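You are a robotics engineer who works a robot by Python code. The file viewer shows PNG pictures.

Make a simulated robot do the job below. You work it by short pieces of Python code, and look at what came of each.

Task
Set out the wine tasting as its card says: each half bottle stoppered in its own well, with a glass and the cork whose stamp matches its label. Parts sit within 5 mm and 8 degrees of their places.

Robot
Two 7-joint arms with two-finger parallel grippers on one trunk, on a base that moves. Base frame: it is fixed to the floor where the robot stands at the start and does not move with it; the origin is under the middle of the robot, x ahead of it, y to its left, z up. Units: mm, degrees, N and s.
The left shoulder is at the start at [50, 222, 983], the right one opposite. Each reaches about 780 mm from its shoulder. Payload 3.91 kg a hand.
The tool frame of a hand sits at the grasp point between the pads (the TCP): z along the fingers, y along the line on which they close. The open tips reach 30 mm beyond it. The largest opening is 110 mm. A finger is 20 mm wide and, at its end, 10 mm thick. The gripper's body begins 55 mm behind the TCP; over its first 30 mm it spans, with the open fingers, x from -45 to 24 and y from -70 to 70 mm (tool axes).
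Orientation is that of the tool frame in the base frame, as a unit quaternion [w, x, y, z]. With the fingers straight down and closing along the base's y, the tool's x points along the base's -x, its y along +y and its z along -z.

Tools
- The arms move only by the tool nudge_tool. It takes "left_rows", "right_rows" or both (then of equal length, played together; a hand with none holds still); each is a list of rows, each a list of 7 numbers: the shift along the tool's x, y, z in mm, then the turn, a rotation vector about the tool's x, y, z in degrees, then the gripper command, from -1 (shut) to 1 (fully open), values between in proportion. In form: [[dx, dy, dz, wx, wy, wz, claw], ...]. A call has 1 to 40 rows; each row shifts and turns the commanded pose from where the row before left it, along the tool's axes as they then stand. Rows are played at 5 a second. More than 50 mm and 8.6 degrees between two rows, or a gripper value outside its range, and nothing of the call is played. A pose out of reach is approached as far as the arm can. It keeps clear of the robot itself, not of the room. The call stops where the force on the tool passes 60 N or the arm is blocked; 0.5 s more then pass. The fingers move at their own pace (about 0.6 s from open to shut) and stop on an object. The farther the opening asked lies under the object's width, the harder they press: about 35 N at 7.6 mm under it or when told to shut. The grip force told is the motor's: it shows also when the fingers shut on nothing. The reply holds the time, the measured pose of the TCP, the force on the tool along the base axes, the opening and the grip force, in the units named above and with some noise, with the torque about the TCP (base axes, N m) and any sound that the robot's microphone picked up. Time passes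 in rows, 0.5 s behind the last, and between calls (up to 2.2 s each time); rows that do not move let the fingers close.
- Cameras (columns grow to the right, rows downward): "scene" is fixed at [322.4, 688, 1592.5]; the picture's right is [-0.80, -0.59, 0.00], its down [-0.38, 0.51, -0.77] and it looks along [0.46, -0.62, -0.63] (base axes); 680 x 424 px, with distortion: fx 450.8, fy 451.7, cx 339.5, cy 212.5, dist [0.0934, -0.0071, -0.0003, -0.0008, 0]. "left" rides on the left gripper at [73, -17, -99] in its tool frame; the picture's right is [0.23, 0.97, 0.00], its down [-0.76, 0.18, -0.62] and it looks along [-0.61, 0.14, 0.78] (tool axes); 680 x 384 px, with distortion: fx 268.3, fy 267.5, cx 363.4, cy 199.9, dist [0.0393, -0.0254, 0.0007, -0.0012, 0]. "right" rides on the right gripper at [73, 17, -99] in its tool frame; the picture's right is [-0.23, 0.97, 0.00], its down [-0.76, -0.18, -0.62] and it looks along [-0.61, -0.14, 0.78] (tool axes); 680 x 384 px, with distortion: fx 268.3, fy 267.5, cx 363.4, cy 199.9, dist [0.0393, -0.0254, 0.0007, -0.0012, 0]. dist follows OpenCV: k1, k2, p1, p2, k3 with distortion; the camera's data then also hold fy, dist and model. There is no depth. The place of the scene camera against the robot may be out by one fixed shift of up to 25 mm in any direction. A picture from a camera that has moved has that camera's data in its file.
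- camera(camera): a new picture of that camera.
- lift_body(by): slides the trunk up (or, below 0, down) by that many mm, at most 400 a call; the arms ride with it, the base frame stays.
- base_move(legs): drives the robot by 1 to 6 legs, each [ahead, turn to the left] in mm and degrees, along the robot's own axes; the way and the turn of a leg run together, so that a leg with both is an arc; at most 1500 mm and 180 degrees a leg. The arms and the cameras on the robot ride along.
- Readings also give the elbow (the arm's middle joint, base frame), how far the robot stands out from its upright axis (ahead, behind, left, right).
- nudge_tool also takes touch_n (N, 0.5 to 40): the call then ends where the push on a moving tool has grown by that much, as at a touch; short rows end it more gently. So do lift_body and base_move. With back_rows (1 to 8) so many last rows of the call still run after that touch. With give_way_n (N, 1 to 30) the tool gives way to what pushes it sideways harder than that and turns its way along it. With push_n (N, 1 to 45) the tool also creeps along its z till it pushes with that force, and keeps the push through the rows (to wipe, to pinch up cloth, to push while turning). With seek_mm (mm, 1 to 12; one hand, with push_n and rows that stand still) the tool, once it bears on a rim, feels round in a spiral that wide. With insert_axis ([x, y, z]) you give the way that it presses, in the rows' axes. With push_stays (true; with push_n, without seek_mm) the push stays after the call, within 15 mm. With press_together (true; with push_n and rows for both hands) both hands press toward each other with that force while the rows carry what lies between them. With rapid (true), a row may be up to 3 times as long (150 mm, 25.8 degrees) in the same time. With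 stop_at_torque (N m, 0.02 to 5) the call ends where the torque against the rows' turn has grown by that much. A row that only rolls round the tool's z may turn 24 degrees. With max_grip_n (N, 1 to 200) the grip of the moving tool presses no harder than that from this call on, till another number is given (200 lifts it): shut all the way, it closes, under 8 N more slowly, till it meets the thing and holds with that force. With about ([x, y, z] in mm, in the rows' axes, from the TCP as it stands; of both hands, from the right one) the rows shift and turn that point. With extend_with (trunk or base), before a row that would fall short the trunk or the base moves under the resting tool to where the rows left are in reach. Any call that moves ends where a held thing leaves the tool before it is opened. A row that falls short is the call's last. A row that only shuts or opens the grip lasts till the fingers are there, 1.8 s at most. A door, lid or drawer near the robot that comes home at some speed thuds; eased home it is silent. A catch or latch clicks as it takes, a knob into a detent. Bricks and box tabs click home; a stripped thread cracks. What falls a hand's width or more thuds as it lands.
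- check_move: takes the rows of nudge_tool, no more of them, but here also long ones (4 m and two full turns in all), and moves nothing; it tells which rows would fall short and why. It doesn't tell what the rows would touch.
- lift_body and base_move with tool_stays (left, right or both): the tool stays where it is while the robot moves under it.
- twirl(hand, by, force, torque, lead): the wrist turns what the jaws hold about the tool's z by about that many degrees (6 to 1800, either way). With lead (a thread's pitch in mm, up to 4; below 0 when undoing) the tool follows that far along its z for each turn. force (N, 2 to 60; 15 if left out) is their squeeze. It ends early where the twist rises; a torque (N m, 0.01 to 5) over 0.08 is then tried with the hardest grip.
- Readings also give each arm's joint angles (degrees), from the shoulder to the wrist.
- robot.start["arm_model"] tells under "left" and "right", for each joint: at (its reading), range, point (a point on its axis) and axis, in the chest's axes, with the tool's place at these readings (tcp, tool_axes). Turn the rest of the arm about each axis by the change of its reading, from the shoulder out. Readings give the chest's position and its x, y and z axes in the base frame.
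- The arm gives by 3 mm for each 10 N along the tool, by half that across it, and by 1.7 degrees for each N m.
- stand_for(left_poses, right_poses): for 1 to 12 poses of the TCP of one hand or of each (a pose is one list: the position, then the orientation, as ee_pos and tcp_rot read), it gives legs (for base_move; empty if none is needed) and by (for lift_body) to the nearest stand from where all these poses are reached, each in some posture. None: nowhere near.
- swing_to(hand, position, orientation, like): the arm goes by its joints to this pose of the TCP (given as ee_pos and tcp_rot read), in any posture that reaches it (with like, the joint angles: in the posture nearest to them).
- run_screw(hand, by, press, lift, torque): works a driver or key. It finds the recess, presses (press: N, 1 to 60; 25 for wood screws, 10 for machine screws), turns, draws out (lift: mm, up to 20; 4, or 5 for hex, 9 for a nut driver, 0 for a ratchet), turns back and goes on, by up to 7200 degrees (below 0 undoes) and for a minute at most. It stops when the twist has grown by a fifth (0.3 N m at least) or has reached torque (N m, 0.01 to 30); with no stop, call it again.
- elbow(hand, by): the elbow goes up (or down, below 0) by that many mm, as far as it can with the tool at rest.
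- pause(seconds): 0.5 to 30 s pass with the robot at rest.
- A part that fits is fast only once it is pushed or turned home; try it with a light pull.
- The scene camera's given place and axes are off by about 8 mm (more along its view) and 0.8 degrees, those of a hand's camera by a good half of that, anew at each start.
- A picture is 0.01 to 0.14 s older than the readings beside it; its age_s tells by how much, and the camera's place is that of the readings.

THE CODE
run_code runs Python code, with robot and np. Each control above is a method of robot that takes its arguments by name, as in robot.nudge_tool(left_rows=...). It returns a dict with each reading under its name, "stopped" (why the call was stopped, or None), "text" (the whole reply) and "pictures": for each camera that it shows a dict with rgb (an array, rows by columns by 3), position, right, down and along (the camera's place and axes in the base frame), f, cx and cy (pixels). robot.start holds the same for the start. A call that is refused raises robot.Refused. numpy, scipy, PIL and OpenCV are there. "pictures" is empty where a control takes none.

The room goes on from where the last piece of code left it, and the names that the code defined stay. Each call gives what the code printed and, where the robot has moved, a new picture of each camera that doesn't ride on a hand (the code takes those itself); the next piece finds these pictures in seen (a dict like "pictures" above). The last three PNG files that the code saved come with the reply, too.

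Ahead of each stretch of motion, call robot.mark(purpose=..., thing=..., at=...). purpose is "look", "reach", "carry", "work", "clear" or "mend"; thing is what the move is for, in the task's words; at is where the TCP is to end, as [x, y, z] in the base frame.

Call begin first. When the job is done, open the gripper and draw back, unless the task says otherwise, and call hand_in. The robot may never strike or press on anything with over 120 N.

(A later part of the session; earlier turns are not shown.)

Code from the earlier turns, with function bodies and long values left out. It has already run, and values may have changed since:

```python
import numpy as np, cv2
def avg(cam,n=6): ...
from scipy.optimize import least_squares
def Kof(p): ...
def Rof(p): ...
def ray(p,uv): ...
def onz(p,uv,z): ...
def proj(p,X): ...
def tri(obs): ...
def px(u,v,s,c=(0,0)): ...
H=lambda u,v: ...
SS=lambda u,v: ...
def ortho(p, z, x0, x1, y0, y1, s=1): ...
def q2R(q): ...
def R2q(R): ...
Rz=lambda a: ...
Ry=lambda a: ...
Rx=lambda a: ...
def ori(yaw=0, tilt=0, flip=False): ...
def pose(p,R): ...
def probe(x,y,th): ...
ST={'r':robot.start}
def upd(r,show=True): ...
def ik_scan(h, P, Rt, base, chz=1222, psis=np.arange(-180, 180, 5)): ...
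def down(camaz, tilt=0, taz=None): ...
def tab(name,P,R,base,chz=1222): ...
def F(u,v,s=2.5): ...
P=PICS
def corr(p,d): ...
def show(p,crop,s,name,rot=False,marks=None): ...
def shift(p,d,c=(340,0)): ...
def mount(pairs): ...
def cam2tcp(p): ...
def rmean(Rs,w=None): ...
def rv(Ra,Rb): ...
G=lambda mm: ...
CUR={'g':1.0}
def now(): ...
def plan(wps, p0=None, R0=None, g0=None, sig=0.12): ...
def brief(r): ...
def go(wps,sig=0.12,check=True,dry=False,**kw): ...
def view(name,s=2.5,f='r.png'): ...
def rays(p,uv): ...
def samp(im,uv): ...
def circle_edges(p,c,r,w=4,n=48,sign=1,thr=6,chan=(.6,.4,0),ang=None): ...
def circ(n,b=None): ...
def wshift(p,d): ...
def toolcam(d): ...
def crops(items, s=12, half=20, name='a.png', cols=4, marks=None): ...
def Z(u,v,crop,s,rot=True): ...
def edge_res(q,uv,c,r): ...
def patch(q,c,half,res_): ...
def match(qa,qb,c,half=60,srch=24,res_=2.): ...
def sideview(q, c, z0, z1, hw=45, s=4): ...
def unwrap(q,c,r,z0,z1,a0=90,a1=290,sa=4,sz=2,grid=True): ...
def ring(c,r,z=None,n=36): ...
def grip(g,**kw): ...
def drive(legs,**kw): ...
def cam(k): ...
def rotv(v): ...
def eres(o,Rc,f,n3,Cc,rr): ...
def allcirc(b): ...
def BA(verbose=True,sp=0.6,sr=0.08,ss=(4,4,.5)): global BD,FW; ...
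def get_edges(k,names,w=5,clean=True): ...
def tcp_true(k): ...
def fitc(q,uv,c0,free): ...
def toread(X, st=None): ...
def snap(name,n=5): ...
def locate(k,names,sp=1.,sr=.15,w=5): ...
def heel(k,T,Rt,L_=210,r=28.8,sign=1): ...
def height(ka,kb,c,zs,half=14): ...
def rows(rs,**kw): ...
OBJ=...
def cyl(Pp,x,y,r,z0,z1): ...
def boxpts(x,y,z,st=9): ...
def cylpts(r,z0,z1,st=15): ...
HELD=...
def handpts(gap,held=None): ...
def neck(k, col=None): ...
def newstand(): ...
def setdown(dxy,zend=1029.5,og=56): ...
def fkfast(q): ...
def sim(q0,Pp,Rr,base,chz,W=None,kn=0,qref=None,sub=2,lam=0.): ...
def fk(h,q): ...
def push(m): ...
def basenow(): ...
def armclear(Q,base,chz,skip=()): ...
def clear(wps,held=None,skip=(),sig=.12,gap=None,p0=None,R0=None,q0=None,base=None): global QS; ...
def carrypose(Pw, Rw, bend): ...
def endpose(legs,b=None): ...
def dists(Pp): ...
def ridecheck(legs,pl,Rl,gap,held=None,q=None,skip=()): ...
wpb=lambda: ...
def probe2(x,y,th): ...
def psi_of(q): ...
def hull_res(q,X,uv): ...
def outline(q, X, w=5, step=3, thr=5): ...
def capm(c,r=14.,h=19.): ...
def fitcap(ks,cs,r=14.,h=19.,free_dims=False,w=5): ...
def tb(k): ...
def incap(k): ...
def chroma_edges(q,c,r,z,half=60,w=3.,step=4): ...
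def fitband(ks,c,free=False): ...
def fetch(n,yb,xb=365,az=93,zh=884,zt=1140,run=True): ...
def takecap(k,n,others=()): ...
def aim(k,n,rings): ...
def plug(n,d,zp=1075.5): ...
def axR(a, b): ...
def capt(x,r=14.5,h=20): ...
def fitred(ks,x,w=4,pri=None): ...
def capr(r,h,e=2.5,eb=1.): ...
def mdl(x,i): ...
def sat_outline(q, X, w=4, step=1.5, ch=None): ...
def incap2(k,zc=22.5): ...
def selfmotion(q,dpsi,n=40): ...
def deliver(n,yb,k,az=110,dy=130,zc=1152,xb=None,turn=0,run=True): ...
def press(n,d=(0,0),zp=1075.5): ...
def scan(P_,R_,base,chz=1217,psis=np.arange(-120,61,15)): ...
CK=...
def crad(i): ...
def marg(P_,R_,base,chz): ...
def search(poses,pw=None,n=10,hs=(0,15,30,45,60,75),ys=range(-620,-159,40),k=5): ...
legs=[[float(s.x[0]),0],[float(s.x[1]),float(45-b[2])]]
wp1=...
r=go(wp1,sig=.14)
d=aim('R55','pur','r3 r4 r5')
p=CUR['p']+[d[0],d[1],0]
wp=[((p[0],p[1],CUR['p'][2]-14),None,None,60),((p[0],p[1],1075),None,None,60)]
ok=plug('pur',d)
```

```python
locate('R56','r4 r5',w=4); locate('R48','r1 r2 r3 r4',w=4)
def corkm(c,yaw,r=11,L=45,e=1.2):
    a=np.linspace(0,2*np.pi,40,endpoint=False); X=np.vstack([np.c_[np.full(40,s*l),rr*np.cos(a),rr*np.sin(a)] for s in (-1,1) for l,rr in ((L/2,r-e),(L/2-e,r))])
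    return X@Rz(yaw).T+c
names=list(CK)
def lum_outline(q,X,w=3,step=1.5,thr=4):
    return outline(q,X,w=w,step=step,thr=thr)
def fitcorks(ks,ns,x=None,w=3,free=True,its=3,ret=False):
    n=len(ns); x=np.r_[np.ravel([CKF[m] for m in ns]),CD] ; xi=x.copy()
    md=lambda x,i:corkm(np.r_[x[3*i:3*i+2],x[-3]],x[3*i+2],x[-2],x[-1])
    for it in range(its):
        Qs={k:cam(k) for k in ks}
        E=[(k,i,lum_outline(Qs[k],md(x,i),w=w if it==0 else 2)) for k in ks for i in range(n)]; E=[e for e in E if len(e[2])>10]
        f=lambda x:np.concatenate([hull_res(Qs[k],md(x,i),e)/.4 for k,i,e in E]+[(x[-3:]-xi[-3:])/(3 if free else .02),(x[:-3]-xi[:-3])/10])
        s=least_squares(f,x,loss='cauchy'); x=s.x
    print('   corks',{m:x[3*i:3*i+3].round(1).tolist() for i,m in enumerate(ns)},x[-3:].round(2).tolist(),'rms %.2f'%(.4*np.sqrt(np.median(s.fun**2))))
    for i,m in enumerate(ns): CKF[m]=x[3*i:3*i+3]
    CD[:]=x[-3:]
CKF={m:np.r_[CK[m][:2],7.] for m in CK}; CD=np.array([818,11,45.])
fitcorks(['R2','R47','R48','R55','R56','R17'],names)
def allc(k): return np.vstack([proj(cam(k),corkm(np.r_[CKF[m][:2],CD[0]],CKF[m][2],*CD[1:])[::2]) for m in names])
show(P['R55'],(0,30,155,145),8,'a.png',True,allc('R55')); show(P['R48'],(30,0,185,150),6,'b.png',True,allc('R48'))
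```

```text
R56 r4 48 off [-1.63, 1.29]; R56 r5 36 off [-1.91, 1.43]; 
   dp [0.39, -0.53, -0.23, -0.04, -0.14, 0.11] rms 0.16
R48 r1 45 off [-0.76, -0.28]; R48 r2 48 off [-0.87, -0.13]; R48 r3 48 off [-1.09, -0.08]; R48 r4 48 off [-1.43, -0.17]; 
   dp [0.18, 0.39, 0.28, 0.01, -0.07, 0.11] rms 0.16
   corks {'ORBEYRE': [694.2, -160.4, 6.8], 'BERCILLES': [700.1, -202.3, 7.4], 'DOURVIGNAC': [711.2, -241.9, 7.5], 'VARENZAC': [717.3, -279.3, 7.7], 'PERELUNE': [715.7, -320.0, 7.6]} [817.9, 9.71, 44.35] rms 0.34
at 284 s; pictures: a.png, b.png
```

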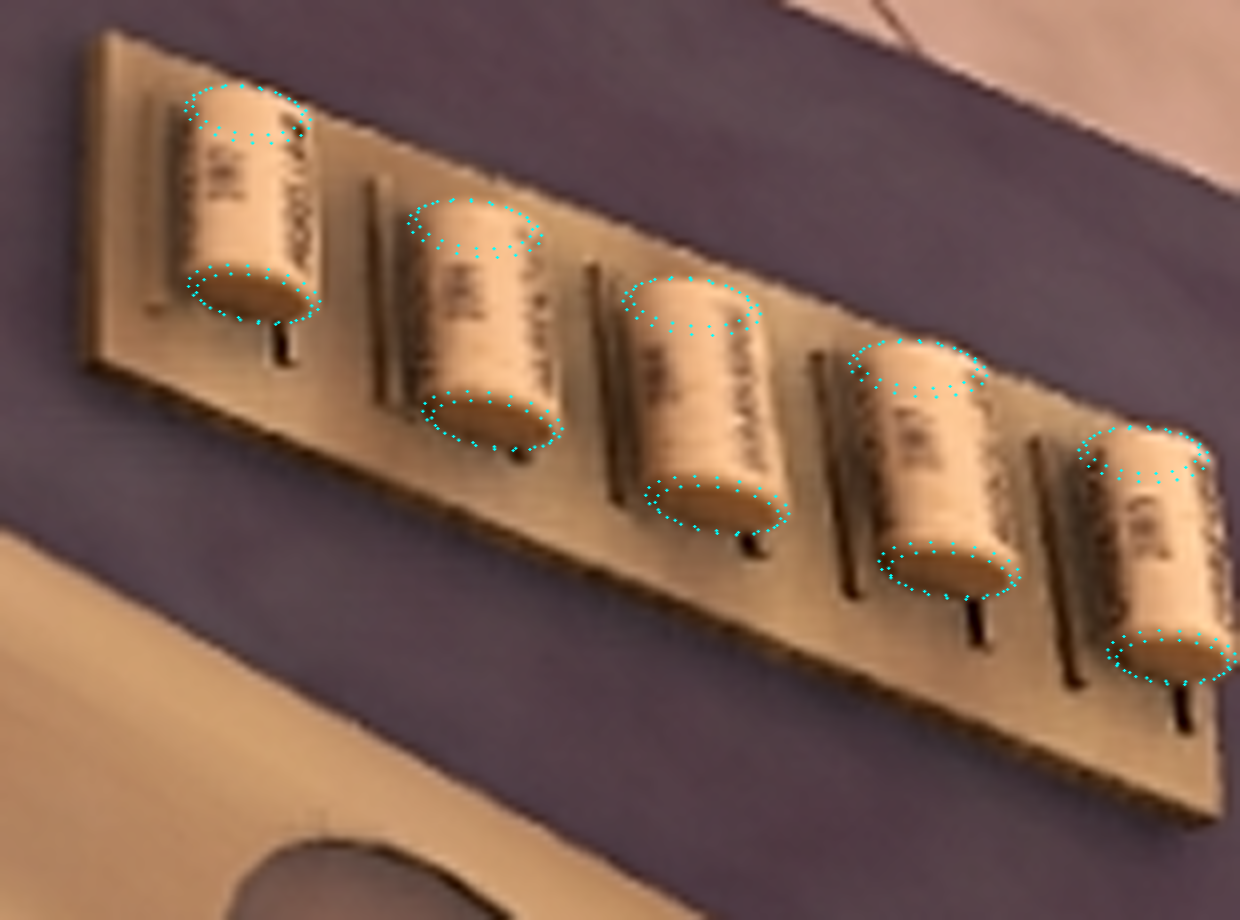

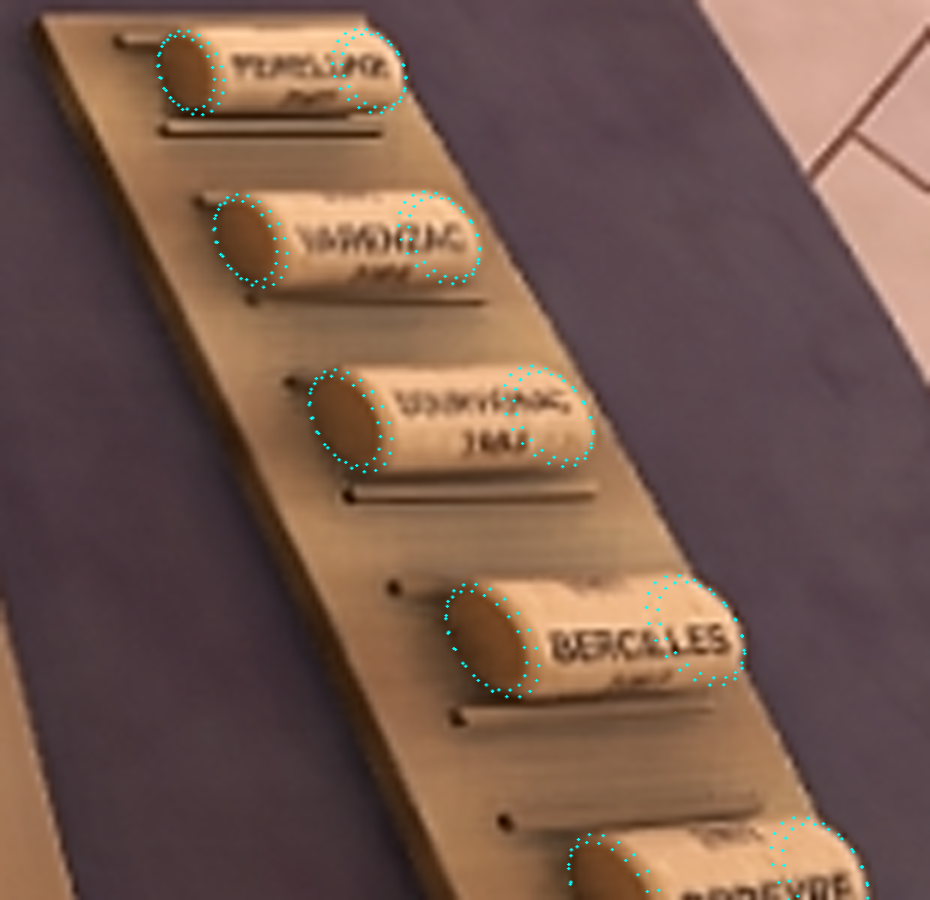

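```python
print(HELD['c'].min(0),HELD['c'].max(0))
p=CUR['p']; c=CKF['PERELUNE']; Rp=down(97.4)
wp=[((p[0],p[1],p[2]+4),None,G(44),25),((p[0],p[1],1122),None,None,120),((930,-510,1122),down(62),G(50),220),((c[0]+30,c[1]-10,990),down(90),G(58),220),((c[0],c[1],930),Rp,None,170),((c[0],c[1],880),None,None,100)]
a=clear(wp+[((c[0],c[1],845),None,None,100)],sig=.14,skip=('pur','top')); print([round(psi_of(q)) for q in QS[::2]]); go(wp,sig=.14,dry=True)
if a>10:
    robot.mark(purpose='clear',thing='purple stopper',at=[float(p[0]),float(p[1]),1122.])
    grip(G(44))
    robot.mark(purpose='reach',thing='Perelune cork',at=[float(c[0]),float(c[1]),845.5])
    go(wp,sig=.14); snap('R57'); view('R57'); print('psi',psi_of(ST['r']['right_joint angles']))
```

```text
[-11. -23.  12.] [11. 23. 34.]
21 rows; clearance {'g3': (28, 20)}
   arm {} q end [  58.   55.  -86.  112. -116.   76.    7.] elbow [ 770. -593. 1112.] margin [ 85.  65.  61.  24.  48.   4. 148.]
[-110, -110, -113, -107, -101, -97, -96, -95, -94, -93, -92]
19 rows: every row is in reach
t 285.1 stop: None | pos [1021.7, -579.0, 1081.5] F [-0.5, 0.6, 0.0] T [-0.02, 0.01, -0.05] gap 44.7 0.1
   q [77.4, 74.6, -56.9, 56.3, -104.9, 105.6, -23.8] elbow [758.7, -673.3, 1198.1] base [298.3, -422.6, 45.4] chest [298.8, -422.0, 1209.6]
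   > left_mean force: [-0.35, 0.1, -0.09]
   > right_mean force: [-0.21, 0.03, -0.1]
   > right joints allow a turn about the tool's z of: [190.0, -140.0]
   d [ 0.3 -0.1 -0.1] [-0.05, 0.27, -0.12]
t 289.4 stop: None | pos [717.1, -320.4, 881.6] F [0.2, 0.0, 1.0] T [-0.02, 0.01, 0.02] gap 58.5 0.1
   q [52.1, 55.6, -73.1, 115.5, -115.2, 85.4, 5.9] elbow [762.1, -599.7, 1099.8] base [298.3, -422.6, 45.4] chest [298.4, -422.0, 1212.5]
   > right joints allow a turn about the tool's z of: [170.0, -180.0]
   err [0.9 0.  1.3] [-0.02, -0.05, 0.19]
psi -99.32083266256353
at 289 s; pictures: scene, r.png
```

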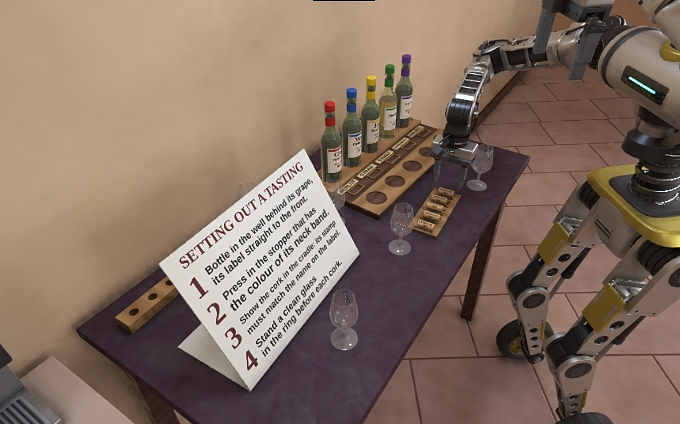

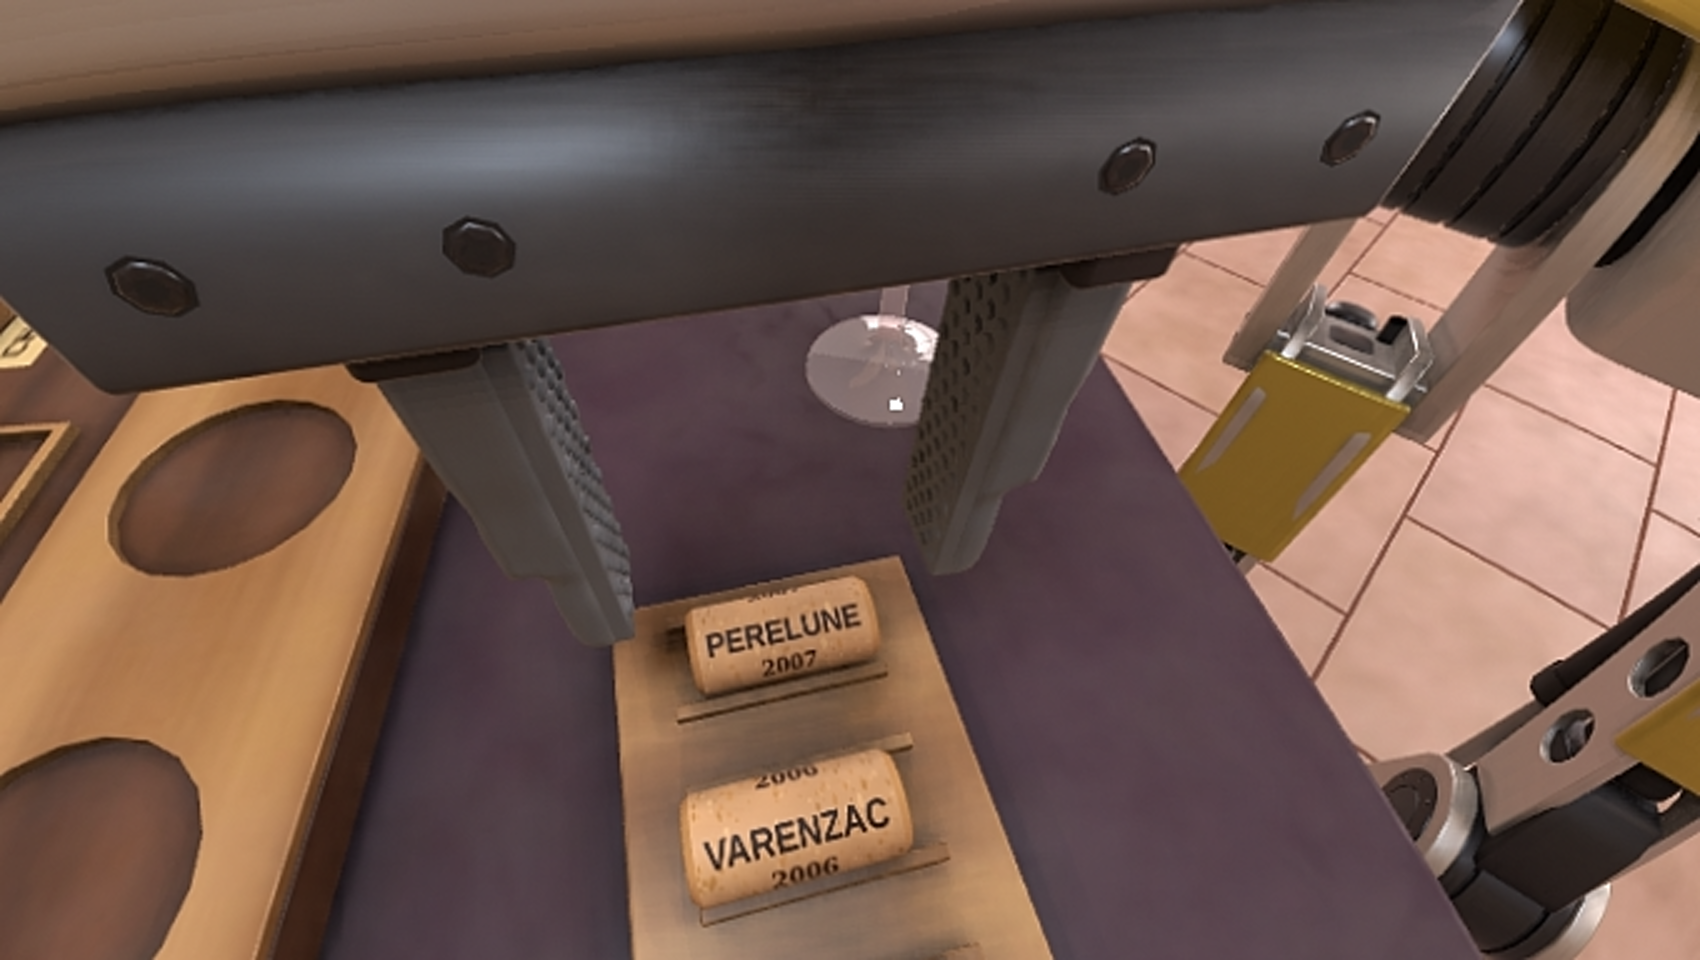

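```python
T,Rt=locate('R57','r4 r3',w=4); print(T,CUR['p'])
fitcorks(['R57','R55','R56','R48'],['PERELUNE','VARENZAC'],w=4)
show(P['R57'],(300,10,425,165),7,'a.png',True,allc('R57'))
fitcorks(['R57'],['PERELUNE','VARENZAC'],w=3,free=False)
```

```text
R57 r3 48 off [-1.09, 1.16]; 
   dp [0.49, -0.52, 0.35, -0.06, -0.03, -0.0] rms 0.17
[ 716.3 -320.8  881.1] [ 716.2 -320.   880.7]
   corks {'PERELUNE': [715.8, -319.7, 7.3], 'VARENZAC': [717.0, -279.5, 7.1]} [817.68, 10.12, 43.88] rms 0.30
   corks {'PERELUNE': [715.9, -319.7, 7.2], 'VARENZAC': [717.0, -279.5, 7.1]} [817.68, 10.14, 43.88] rms 0.17
at 289 s; pictures: a.png
```

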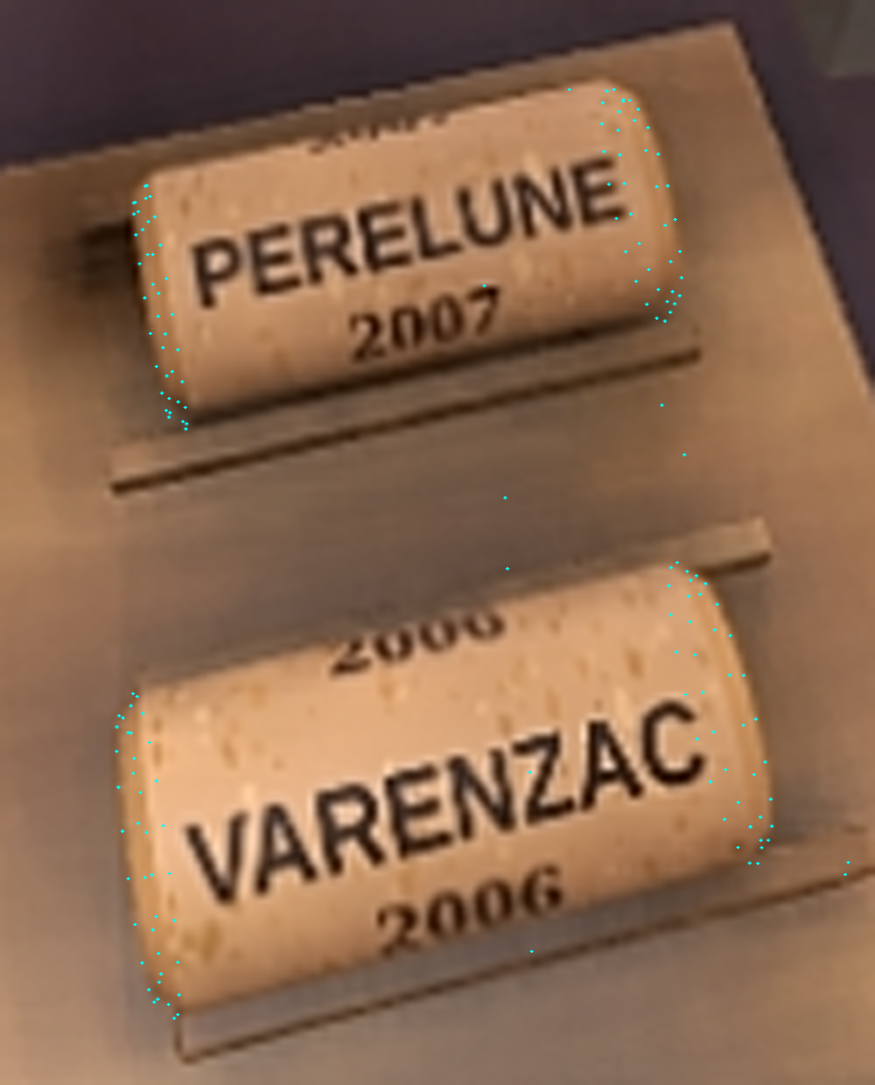

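```python
def cradle(i):
    w=circ('w%d'%i)[0]; r=circ('r%d'%i)[0]; u=(r-w)[:2]; u/=np.linalg.norm(u); return w[:2]+90*u
DEP=27.
def takecork(k,n,R=None):
    R=CUR['R'] if R is None else R
    c=np.r_[CKF[n][:2],CD[0]]; T=c-DEP*R[:,2]+CUR['p']-tcp_true(k)[0]
    go([(T-16*R[:,2],R,None,60),(T,None,None,45)]); r=grip(-1,max_grip_n=12)
    return 41<r['right_finger_gap']<46
TP=10; RP=down(179.74,TP)
def corkpath(n,mid=None):
    i=CK[n][2]; p=CUR['p']; h=np.r_[cradle(i),828.5+24]-DEP*RP[:,2]
    return [(p+[0,0,14],None,None,50),(p+[12,0,60],None,None,130),(h+[-35,0,28],RP,None,200),(h,None,None,90)],h
print(takecork('R57','PERELUNE')); snap('R58')
wp,h=corkpath('PERELUNE'); a=clear(wp+[(h-[0,0,24],None,None,60)],'c',gap=44,sig=.14,skip=('top',)); print([round(psi_of(q)) for q in QS[::2]]); go(wp+[(h-[0,0,24],None,None,60)],sig=.14,dry=True); view('R58')
```

```text
t 290.8 stop: None | pos [716.4, -318.2, 844.4] F [-0.1, 0.5, -0.4] T [-0.02, 0.0, 0.0] gap 58.5 0.2
   q [48.8, 53.8, -75.1, 111.4, -119.1, 81.1, 4.9] elbow [759.7, -599.5, 1089.2] base [298.3, -422.6, 45.4] chest [298.5, -422.0, 1212.5]
   > right joints allow a turn about the tool's z of: [200.0, -180.0]
   err [0.6 0.3 0.1] [-0.03, -0.01, 0.08]
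t 292.7 stop: None | pos [715.5, -319.3, 845.1] F [-0.2, -0.1, 0.1] T [0.0, -0.02, -0.02] gap 43.3 10.2
   q [48.9, 53.8, -75.1, 111.5, -119.0, 81.1, 4.4] elbow [759.7, -599.5, 1089.2] base [298.3, -422.6, 45.4] chest [298.5, -422.0, 1212.5]
   > left_mean force: [-0.15, 0.16, 0.33]
   > right_mean force: [-0.08, 0.09, 0.08]
   > right joints allow a turn about the tool's z of: [200.0, -180.0]
   d [-0.8 -0.1  0.9] [-0.02, -0.0, -0.46]
True
22 rows; clearance {'yel': (38, 19), 'g3': (28, 3), 'pur': (38, 19), 'green': (28, 21)}
   arm {} q end [  52.   77.  -77.   90. -109.   61. -116.] elbow [ 744. -694. 1164.] margin [114.  64.  70.  29.  45.  28.  56.]
[-99, -99, -99, -97, -93, -90, -86, -83, -80, -79, -78, -78]
22 rows: every row is in reach
at 293 s; pictures: scene, r.png
```

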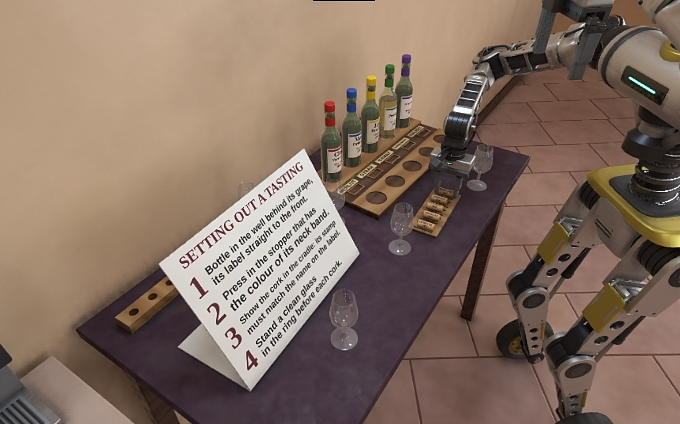

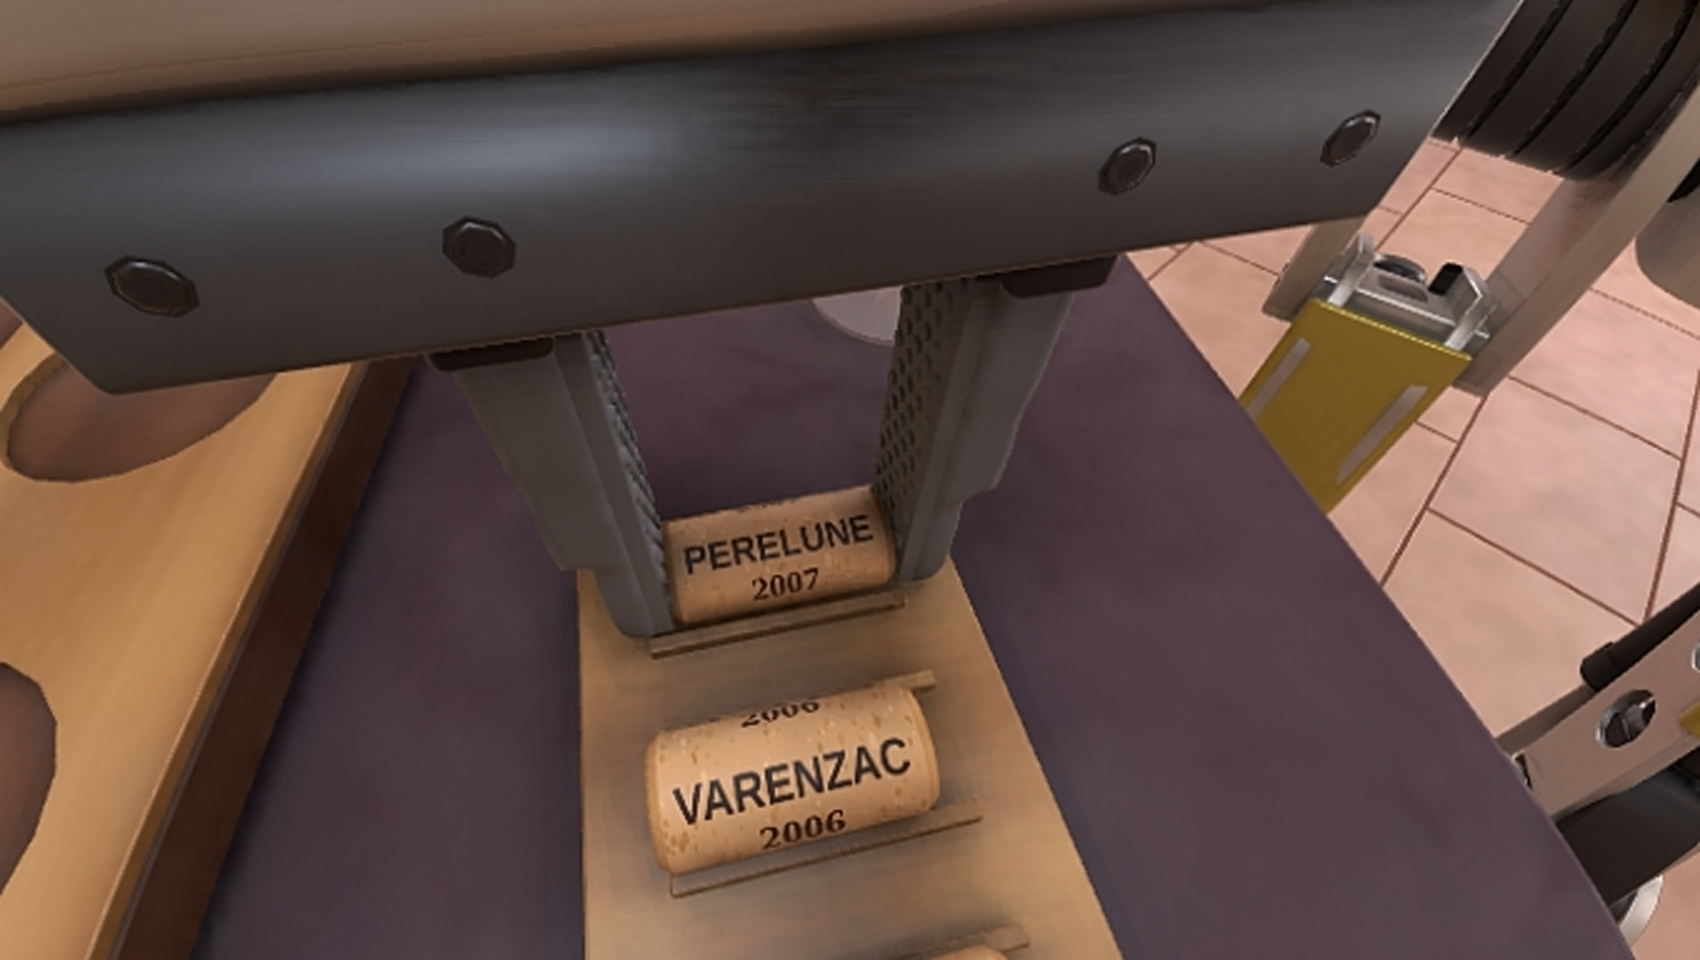

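```python
robot.mark(purpose='carry',thing='Perelune cork',at=[float(v) for v in h-[0,0,24]])
r=go(wp,sig=.14); snap('R59'); view('R59'); print('psi',psi_of(r['right_joint angles']))
```

```text
t 297.0 stop: None | pos [927.7, -478.5, 878.9] F [-0.8, -0.1, 0.0] T [0.02, 0.02, 0.0] gap 43.3 10.7
   q [53.6, 79.3, -75.2, 93.1, -107.5, 64.6, -116.1] elbow [743.2, -701.4, 1170.6] base [298.2, -422.6, 45.4] chest [298.3, -423.4, 1208.8]
   > right joints allow a turn about the tool's z of: [290.0, -50.0]
   err [ 0.1  0.4 -0.2] [-0.13, 0.02, 0.19]
psi -79.5357904205873
at 297 s; pictures: scene, r.png
```

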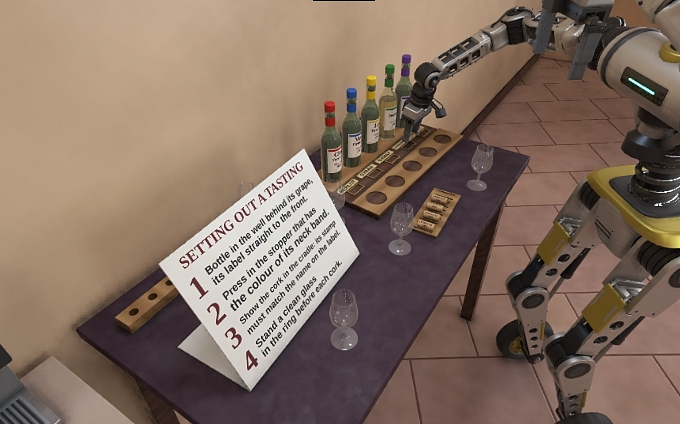

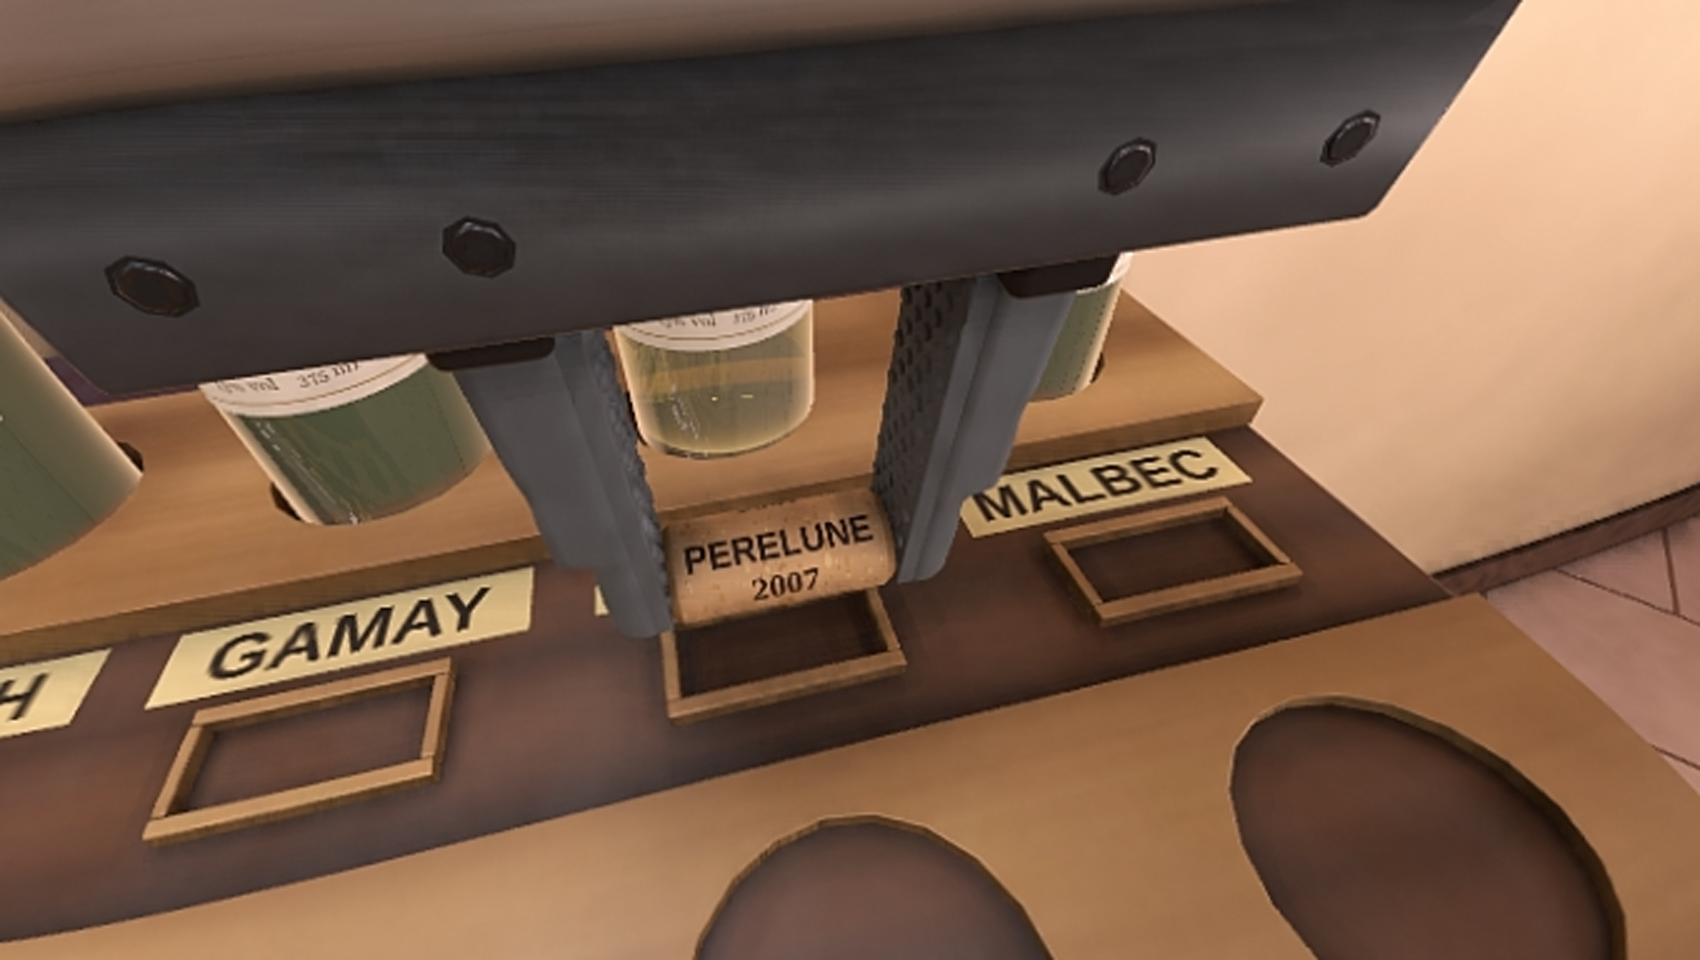

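```python
T,Rt=locate('R59','r4 r5',w=5); print(T,CUR['p'])
k='R59'; q=cam(k)
pts={3:[(143,835),(194,713),(452,658),(439,768)],5:[(1098,613),(1043,533),(1228,497),(1302,571)]}
for i in pts:
    for z in (821,822,823):
        X=np.array([onz(q,F(*u),z) for u in pts[i]]); print(i,z,X[:,:2].mean(0)-cradle(i),X[:,:2].round(1).tolist())
X=np.array([onz(q,F(*u),822) for u in [(669,711),(906,657)]]); print(4,X[:,:2]-cradle(4))
def incork(k):
    P['_t']=tb(k); q=P['_t']; x=np.array([0,0,-DEP,90.])
    for it in range(2):
        X=corkm(x[:3],x[3],CD[1],CD[2]); e=outline(q,X,w=4 if it==0 else 2,step=1.5)
        f=lambda z:np.r_[hull_res(q,corkm(z[:3],z[3],CD[1],CD[2]),e)/.4,(z[2]+DEP)/.5]
        x=least_squares(f,x,loss='cauchy').x
    print('   cork in tb',x.round(2).tolist()); return x
incork('R59')
def rect(i,z=822,a=13.2,b=27):
    t=np.linspace(-1,1,9); return np.vstack([np.c_[np.full(9,s*a),t*b] for s in (-1,1)]+[np.c_[t*a,np.full(9,s*b)] for s in (-1,1)])@Rz(-.26)[:2,:2].T+cradle(i)
def rect3(i,z=822,**kw): X=rect(i,**kw); return np.c_[X,np.full(len(X),z)]
locate('R53','r4 r5',w=4)
show(P['R59'],(140,30,440,210),5,'a.png',True,proj(q,np.vstack([rect3(4),rect3(5),rect3(4,a=9.7,b=23.5),rect3(5,a=9.7,b=23.5)])))
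show(P['R53'],(255,0,320,160),6,'b.png',True,proj(cam('R53'),np.vstack([rect3(4),rect3(5)])))
```

```text
R59 r4 17 off [1.47, 1.03]; R59 r5 29 off [1.58, 0.32]; 
   dp [-1.15, -1.54, -0.61, 0.14, 0.02, -0.02] rms 0.45
[ 925.7 -480.6  878.3] [ 927.3 -479.   879. ]
3 821 [0.6 0.2] [[920.0, -352.3], [946.0, -351.9], [946.0, -405.5], [919.9, -406.6]]
3 822 [-0.1 -0.4] [[919.5, -353.1], [945.2, -352.7], [945.3, -406.0], [919.3, -407.1]]
3 823 [-0.7 -1.1] [[918.9, -354.0], [944.5, -353.6], [944.5, -406.4], [918.7, -407.5]]
5 821 [ 1.1 -1.1] [[920.1, -553.5], [945.9, -553.8], [945.1, -607.4], [919.0, -606.7]]
5 822 [ 0.4 -0.2] [[919.5, -552.8], [945.1, -553.2], [944.4, -606.4], [918.4, -605.6]]
5 823 [-0.2  0.6] [[918.9, -552.2], [944.4, -552.5], [943.6, -605.4], [917.9, -604.6]]
4 [[-12.2  26.2]
 [-12.5 -26.7]]
   cork in tb [-0.41, 0.07, -27.26, 91.49]
R53 r4 43 off [-0.18, 0.7]; R53 r5 48 off [-0.41, 0.78]; 
   dp [-0.2, -0.46, -0.23, -0.02, -0.03, 0.1] rms 0.16
at 297 s; pictures: a.png, b.png
```

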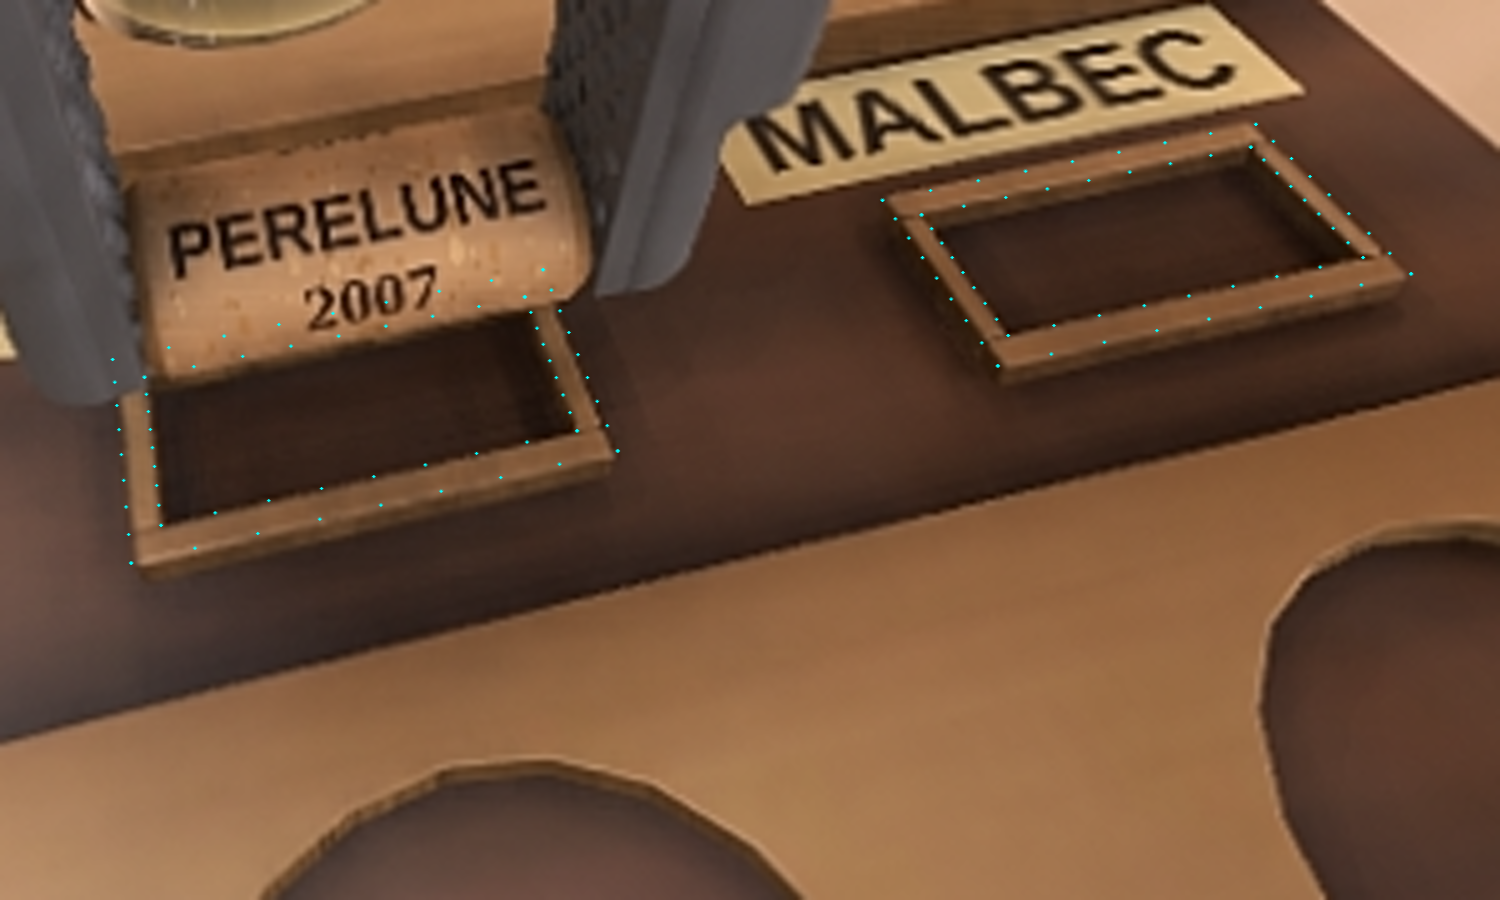

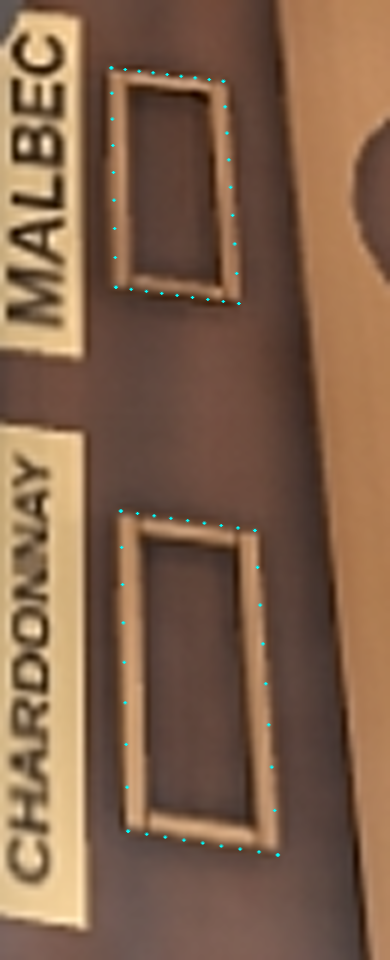

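```python
def setcork(k,n,x=None,zc=828.2):
    i=CK[n][2]; T,Rt=tcp_true(k); x=incork(k) if x is None else x; c=T+Rt@(x[:3]*[1,-1,-1]); d=np.r_[cradle(i),zc]-c; print('   cork',c,'shift',d,'yaw %.1f'%np.degrees(np.arctan2(Rt[1,1],Rt[0,1])))
    assert np.hypot(*d[:2])<6; p=CUR['p']+d
    robot.mark(purpose='carry',thing=n.capitalize()+' cork',at=[float(v) for v in p])
    return go([(p+[0,0,11],None,None,25),(p,None,None,18)],sig=.08,touch_n=3)
r=setcork('R59','PERELUNE'); print(r['right_ft_force']); snap('R60'); view('R60')
show(P['R60'],(300,90,440,190),8,'a.png',True)
```

```text
cork in tb [-0.41, 0.07, -27.26, 91.49]
   cork [ 930.8 -480.6  851.5] shift [  1.1   1.3 -23.3] yaw 89.6
t 298.9 stop: None | pos [928.1, -478.4, 856.8] F [0.2, -0.6, 0.4] T [-0.01, 0.02, 0.01] gap 43.3 9.7
   q [51.7, 77.1, -76.1, 90.4, -108.6, 61.6, -116.3] elbow [745.0, -694.2, 1159.6] base [298.3, -422.6, 45.4] chest [298.2, -423.4, 1208.8]
   > right joints allow a turn about the tool's z of: [290.0, -50.0]
   err [-0.3 -0.6  1.2] [-0.2, -0.14, -0.3]
[0.2, -0.6, 0.4]
at 299 s; pictures: scene, r.png, a.png
```

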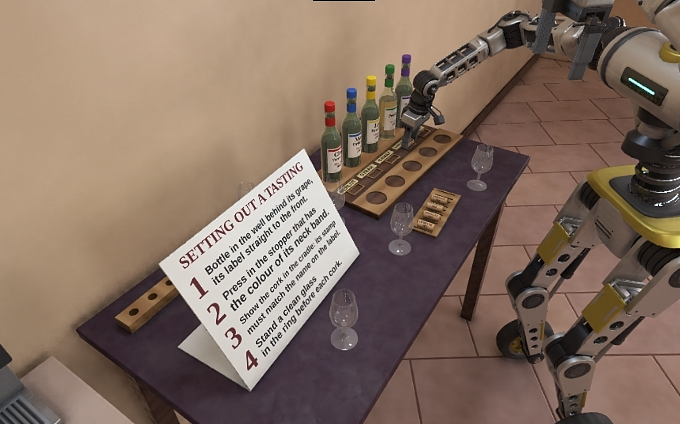

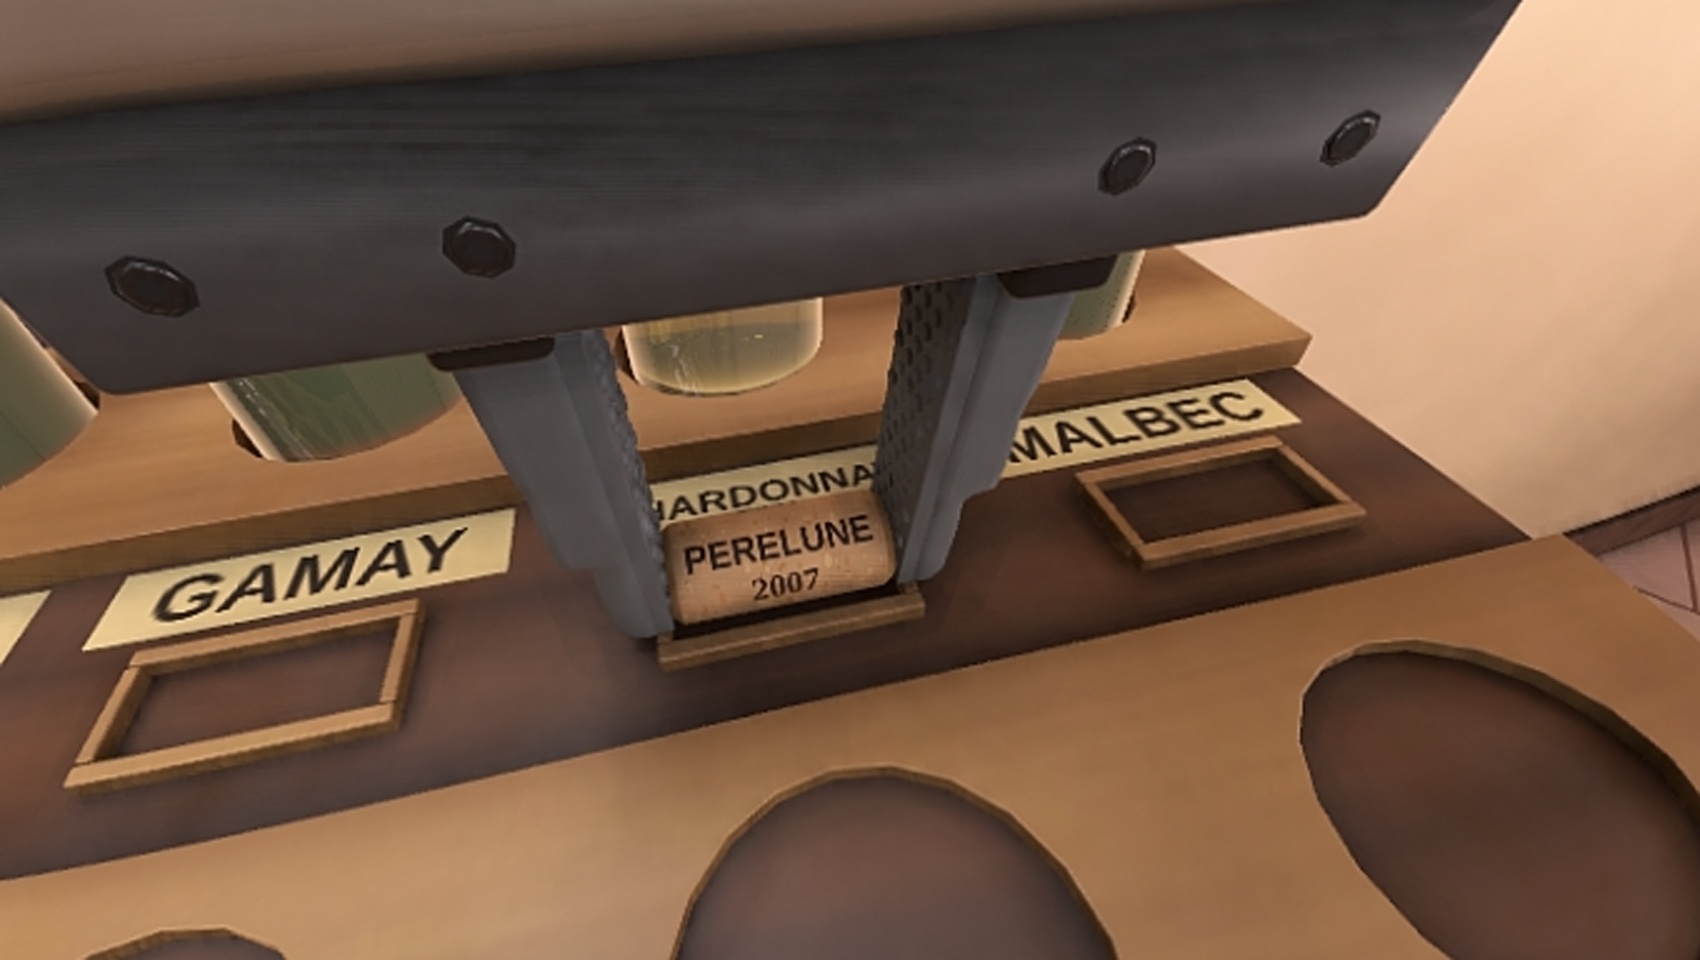

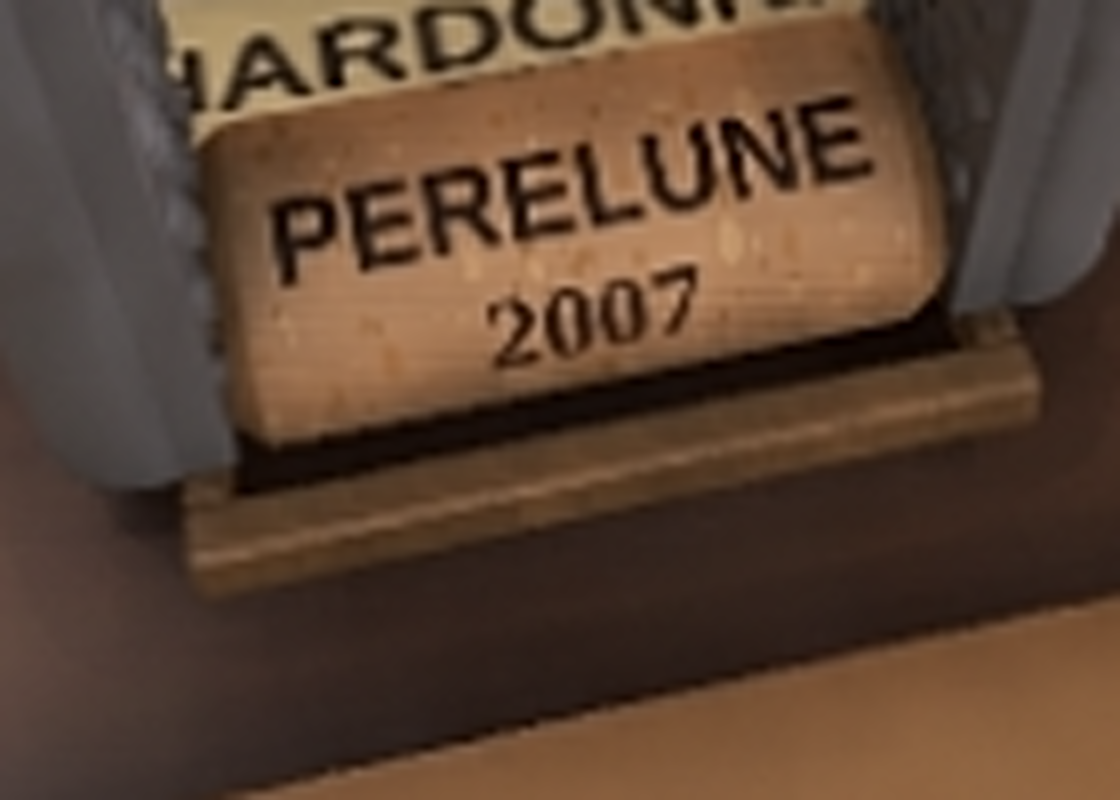

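```python
def lying(k,n,rings):
    locate(k,rings,w=5); i=CK[n][2]; q=cam(k); x=np.r_[cradle(i),828.3,90.]
    for it in range(2):
        e=outline(q,corkm(x[:3],x[3],CD[1],CD[2]),w=4 if it==0 else 2,step=1.5)
        x=least_squares(lambda z:np.r_[hull_res(q,corkm(z[:3],z[3],CD[1],CD[2]),e)/.4,(z[2]-828.3)/.7],x,loss='cauchy').x
    print('   lies',(x[:2]-cradle(i)).round(1).tolist(),'z %.1f yaw %.1f'%(x[2],x[3]))
def nextcork(n,k,tilt=0):
    p=CUR['p']; c=np.r_[CKF[n][:2],CD[0]]; R=down(90+CKF[n][2],tilt); T=c-DEP*R[:,2]
    wp=[(p+[-3,0,28],None,None,80),(p+[-30,0,60],None,None,150),(T-R[:,2]*68+[14,0,0],R,None,200),(T-35*R[:,2],None,None,100)]
    a=clear(wp+[(T,None,None,60)],sig=.14,gap=58,skip=('top',)); go(wp+[(T,None,None,60)],sig=.14,dry=True); print([round(psi_of(q)) for q in QS[::3]])
    assert a>8
    robot.mark(purpose='reach',thing=n.capitalize()+' cork',at=[float(v) for v in T])
    r=go(wp,sig=.14); snap(k); view(k)
def letgo(n,k,rings):
    robot.mark(purpose='clear',thing=n.capitalize()+' cork',at=[float(v) for v in CUR['p']+[-3,0,28]])
    grip(G(58)); snap(k); lying(k,n,rings); show(P[k],(290,85,450,195),6,'a.png',True)
letgo('PERELUNE','R61','r4 r5')
nextcork('VARENZAC','R62')
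```

```text
t 299.4 stop: None | pos [928.0, -478.4, 856.7] F [0.3, 0.3, 0.6] T [0.0, 0.01, -0.02] gap 58.4 0.1
   q [51.7, 77.1, -76.1, 90.4, -108.6, 61.6, -116.3] elbow [745.0, -694.2, 1159.6] base [298.3, -422.6, 45.4] chest [298.3, -423.4, 1208.8]
   > left_mean force: [0.23, 0.08, -0.31]
   > right_mean force: [0.24, 0.1, 0.37]
   > right joints allow a turn about the tool's z of: [290.0, -50.0]
   d [-0.3 -0.3  0.4] [-0.09, -0.07, -0.15]
R61 r4 20 off [1.36, 0.66]; R61 r5 27 off [1.11, -0.09]; 
   dp [-0.83, -1.04, -0.91, 0.05, 0.05, 0.17] rms 0.50
   lies [1.4, 0.4] z 827.8 yaw 89.7
22 rows; clearance {'yel': (37, 0), 'pur': (38, 0), 'green': (27, 0)}
   arm {} q end [  51.   46.  -74.  105. -119.   84.    4.] elbow [ 757. -563. 1073.] margin [113.  64.  71.  33.  45.  24.  56.]
22 rows: every row is in reach
[-78, -80, -84, -90, -96, -102, -104, -103]
t 303.5 stop: None | pos [717.2, -278.0, 879.5] F [0.5, -0.2, 0.2] T [0.03, 0.02, 0.03] gap 58.4 0.1
   q [55.4, 47.9, -74.2, 108.6, -115.0, 87.1, 6.3] elbow [764.1, -563.1, 1091.6] base [298.3, -422.6, 45.4] chest [298.4, -423.4, 1208.9]
   > right joints allow a turn about the tool's z of: [190.0, -180.0]
   err [ 0.   0.7 -0.1] [-0.23, -0.08, -0.02]
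at 304 s; pictures: scene, a.png, r.png
```

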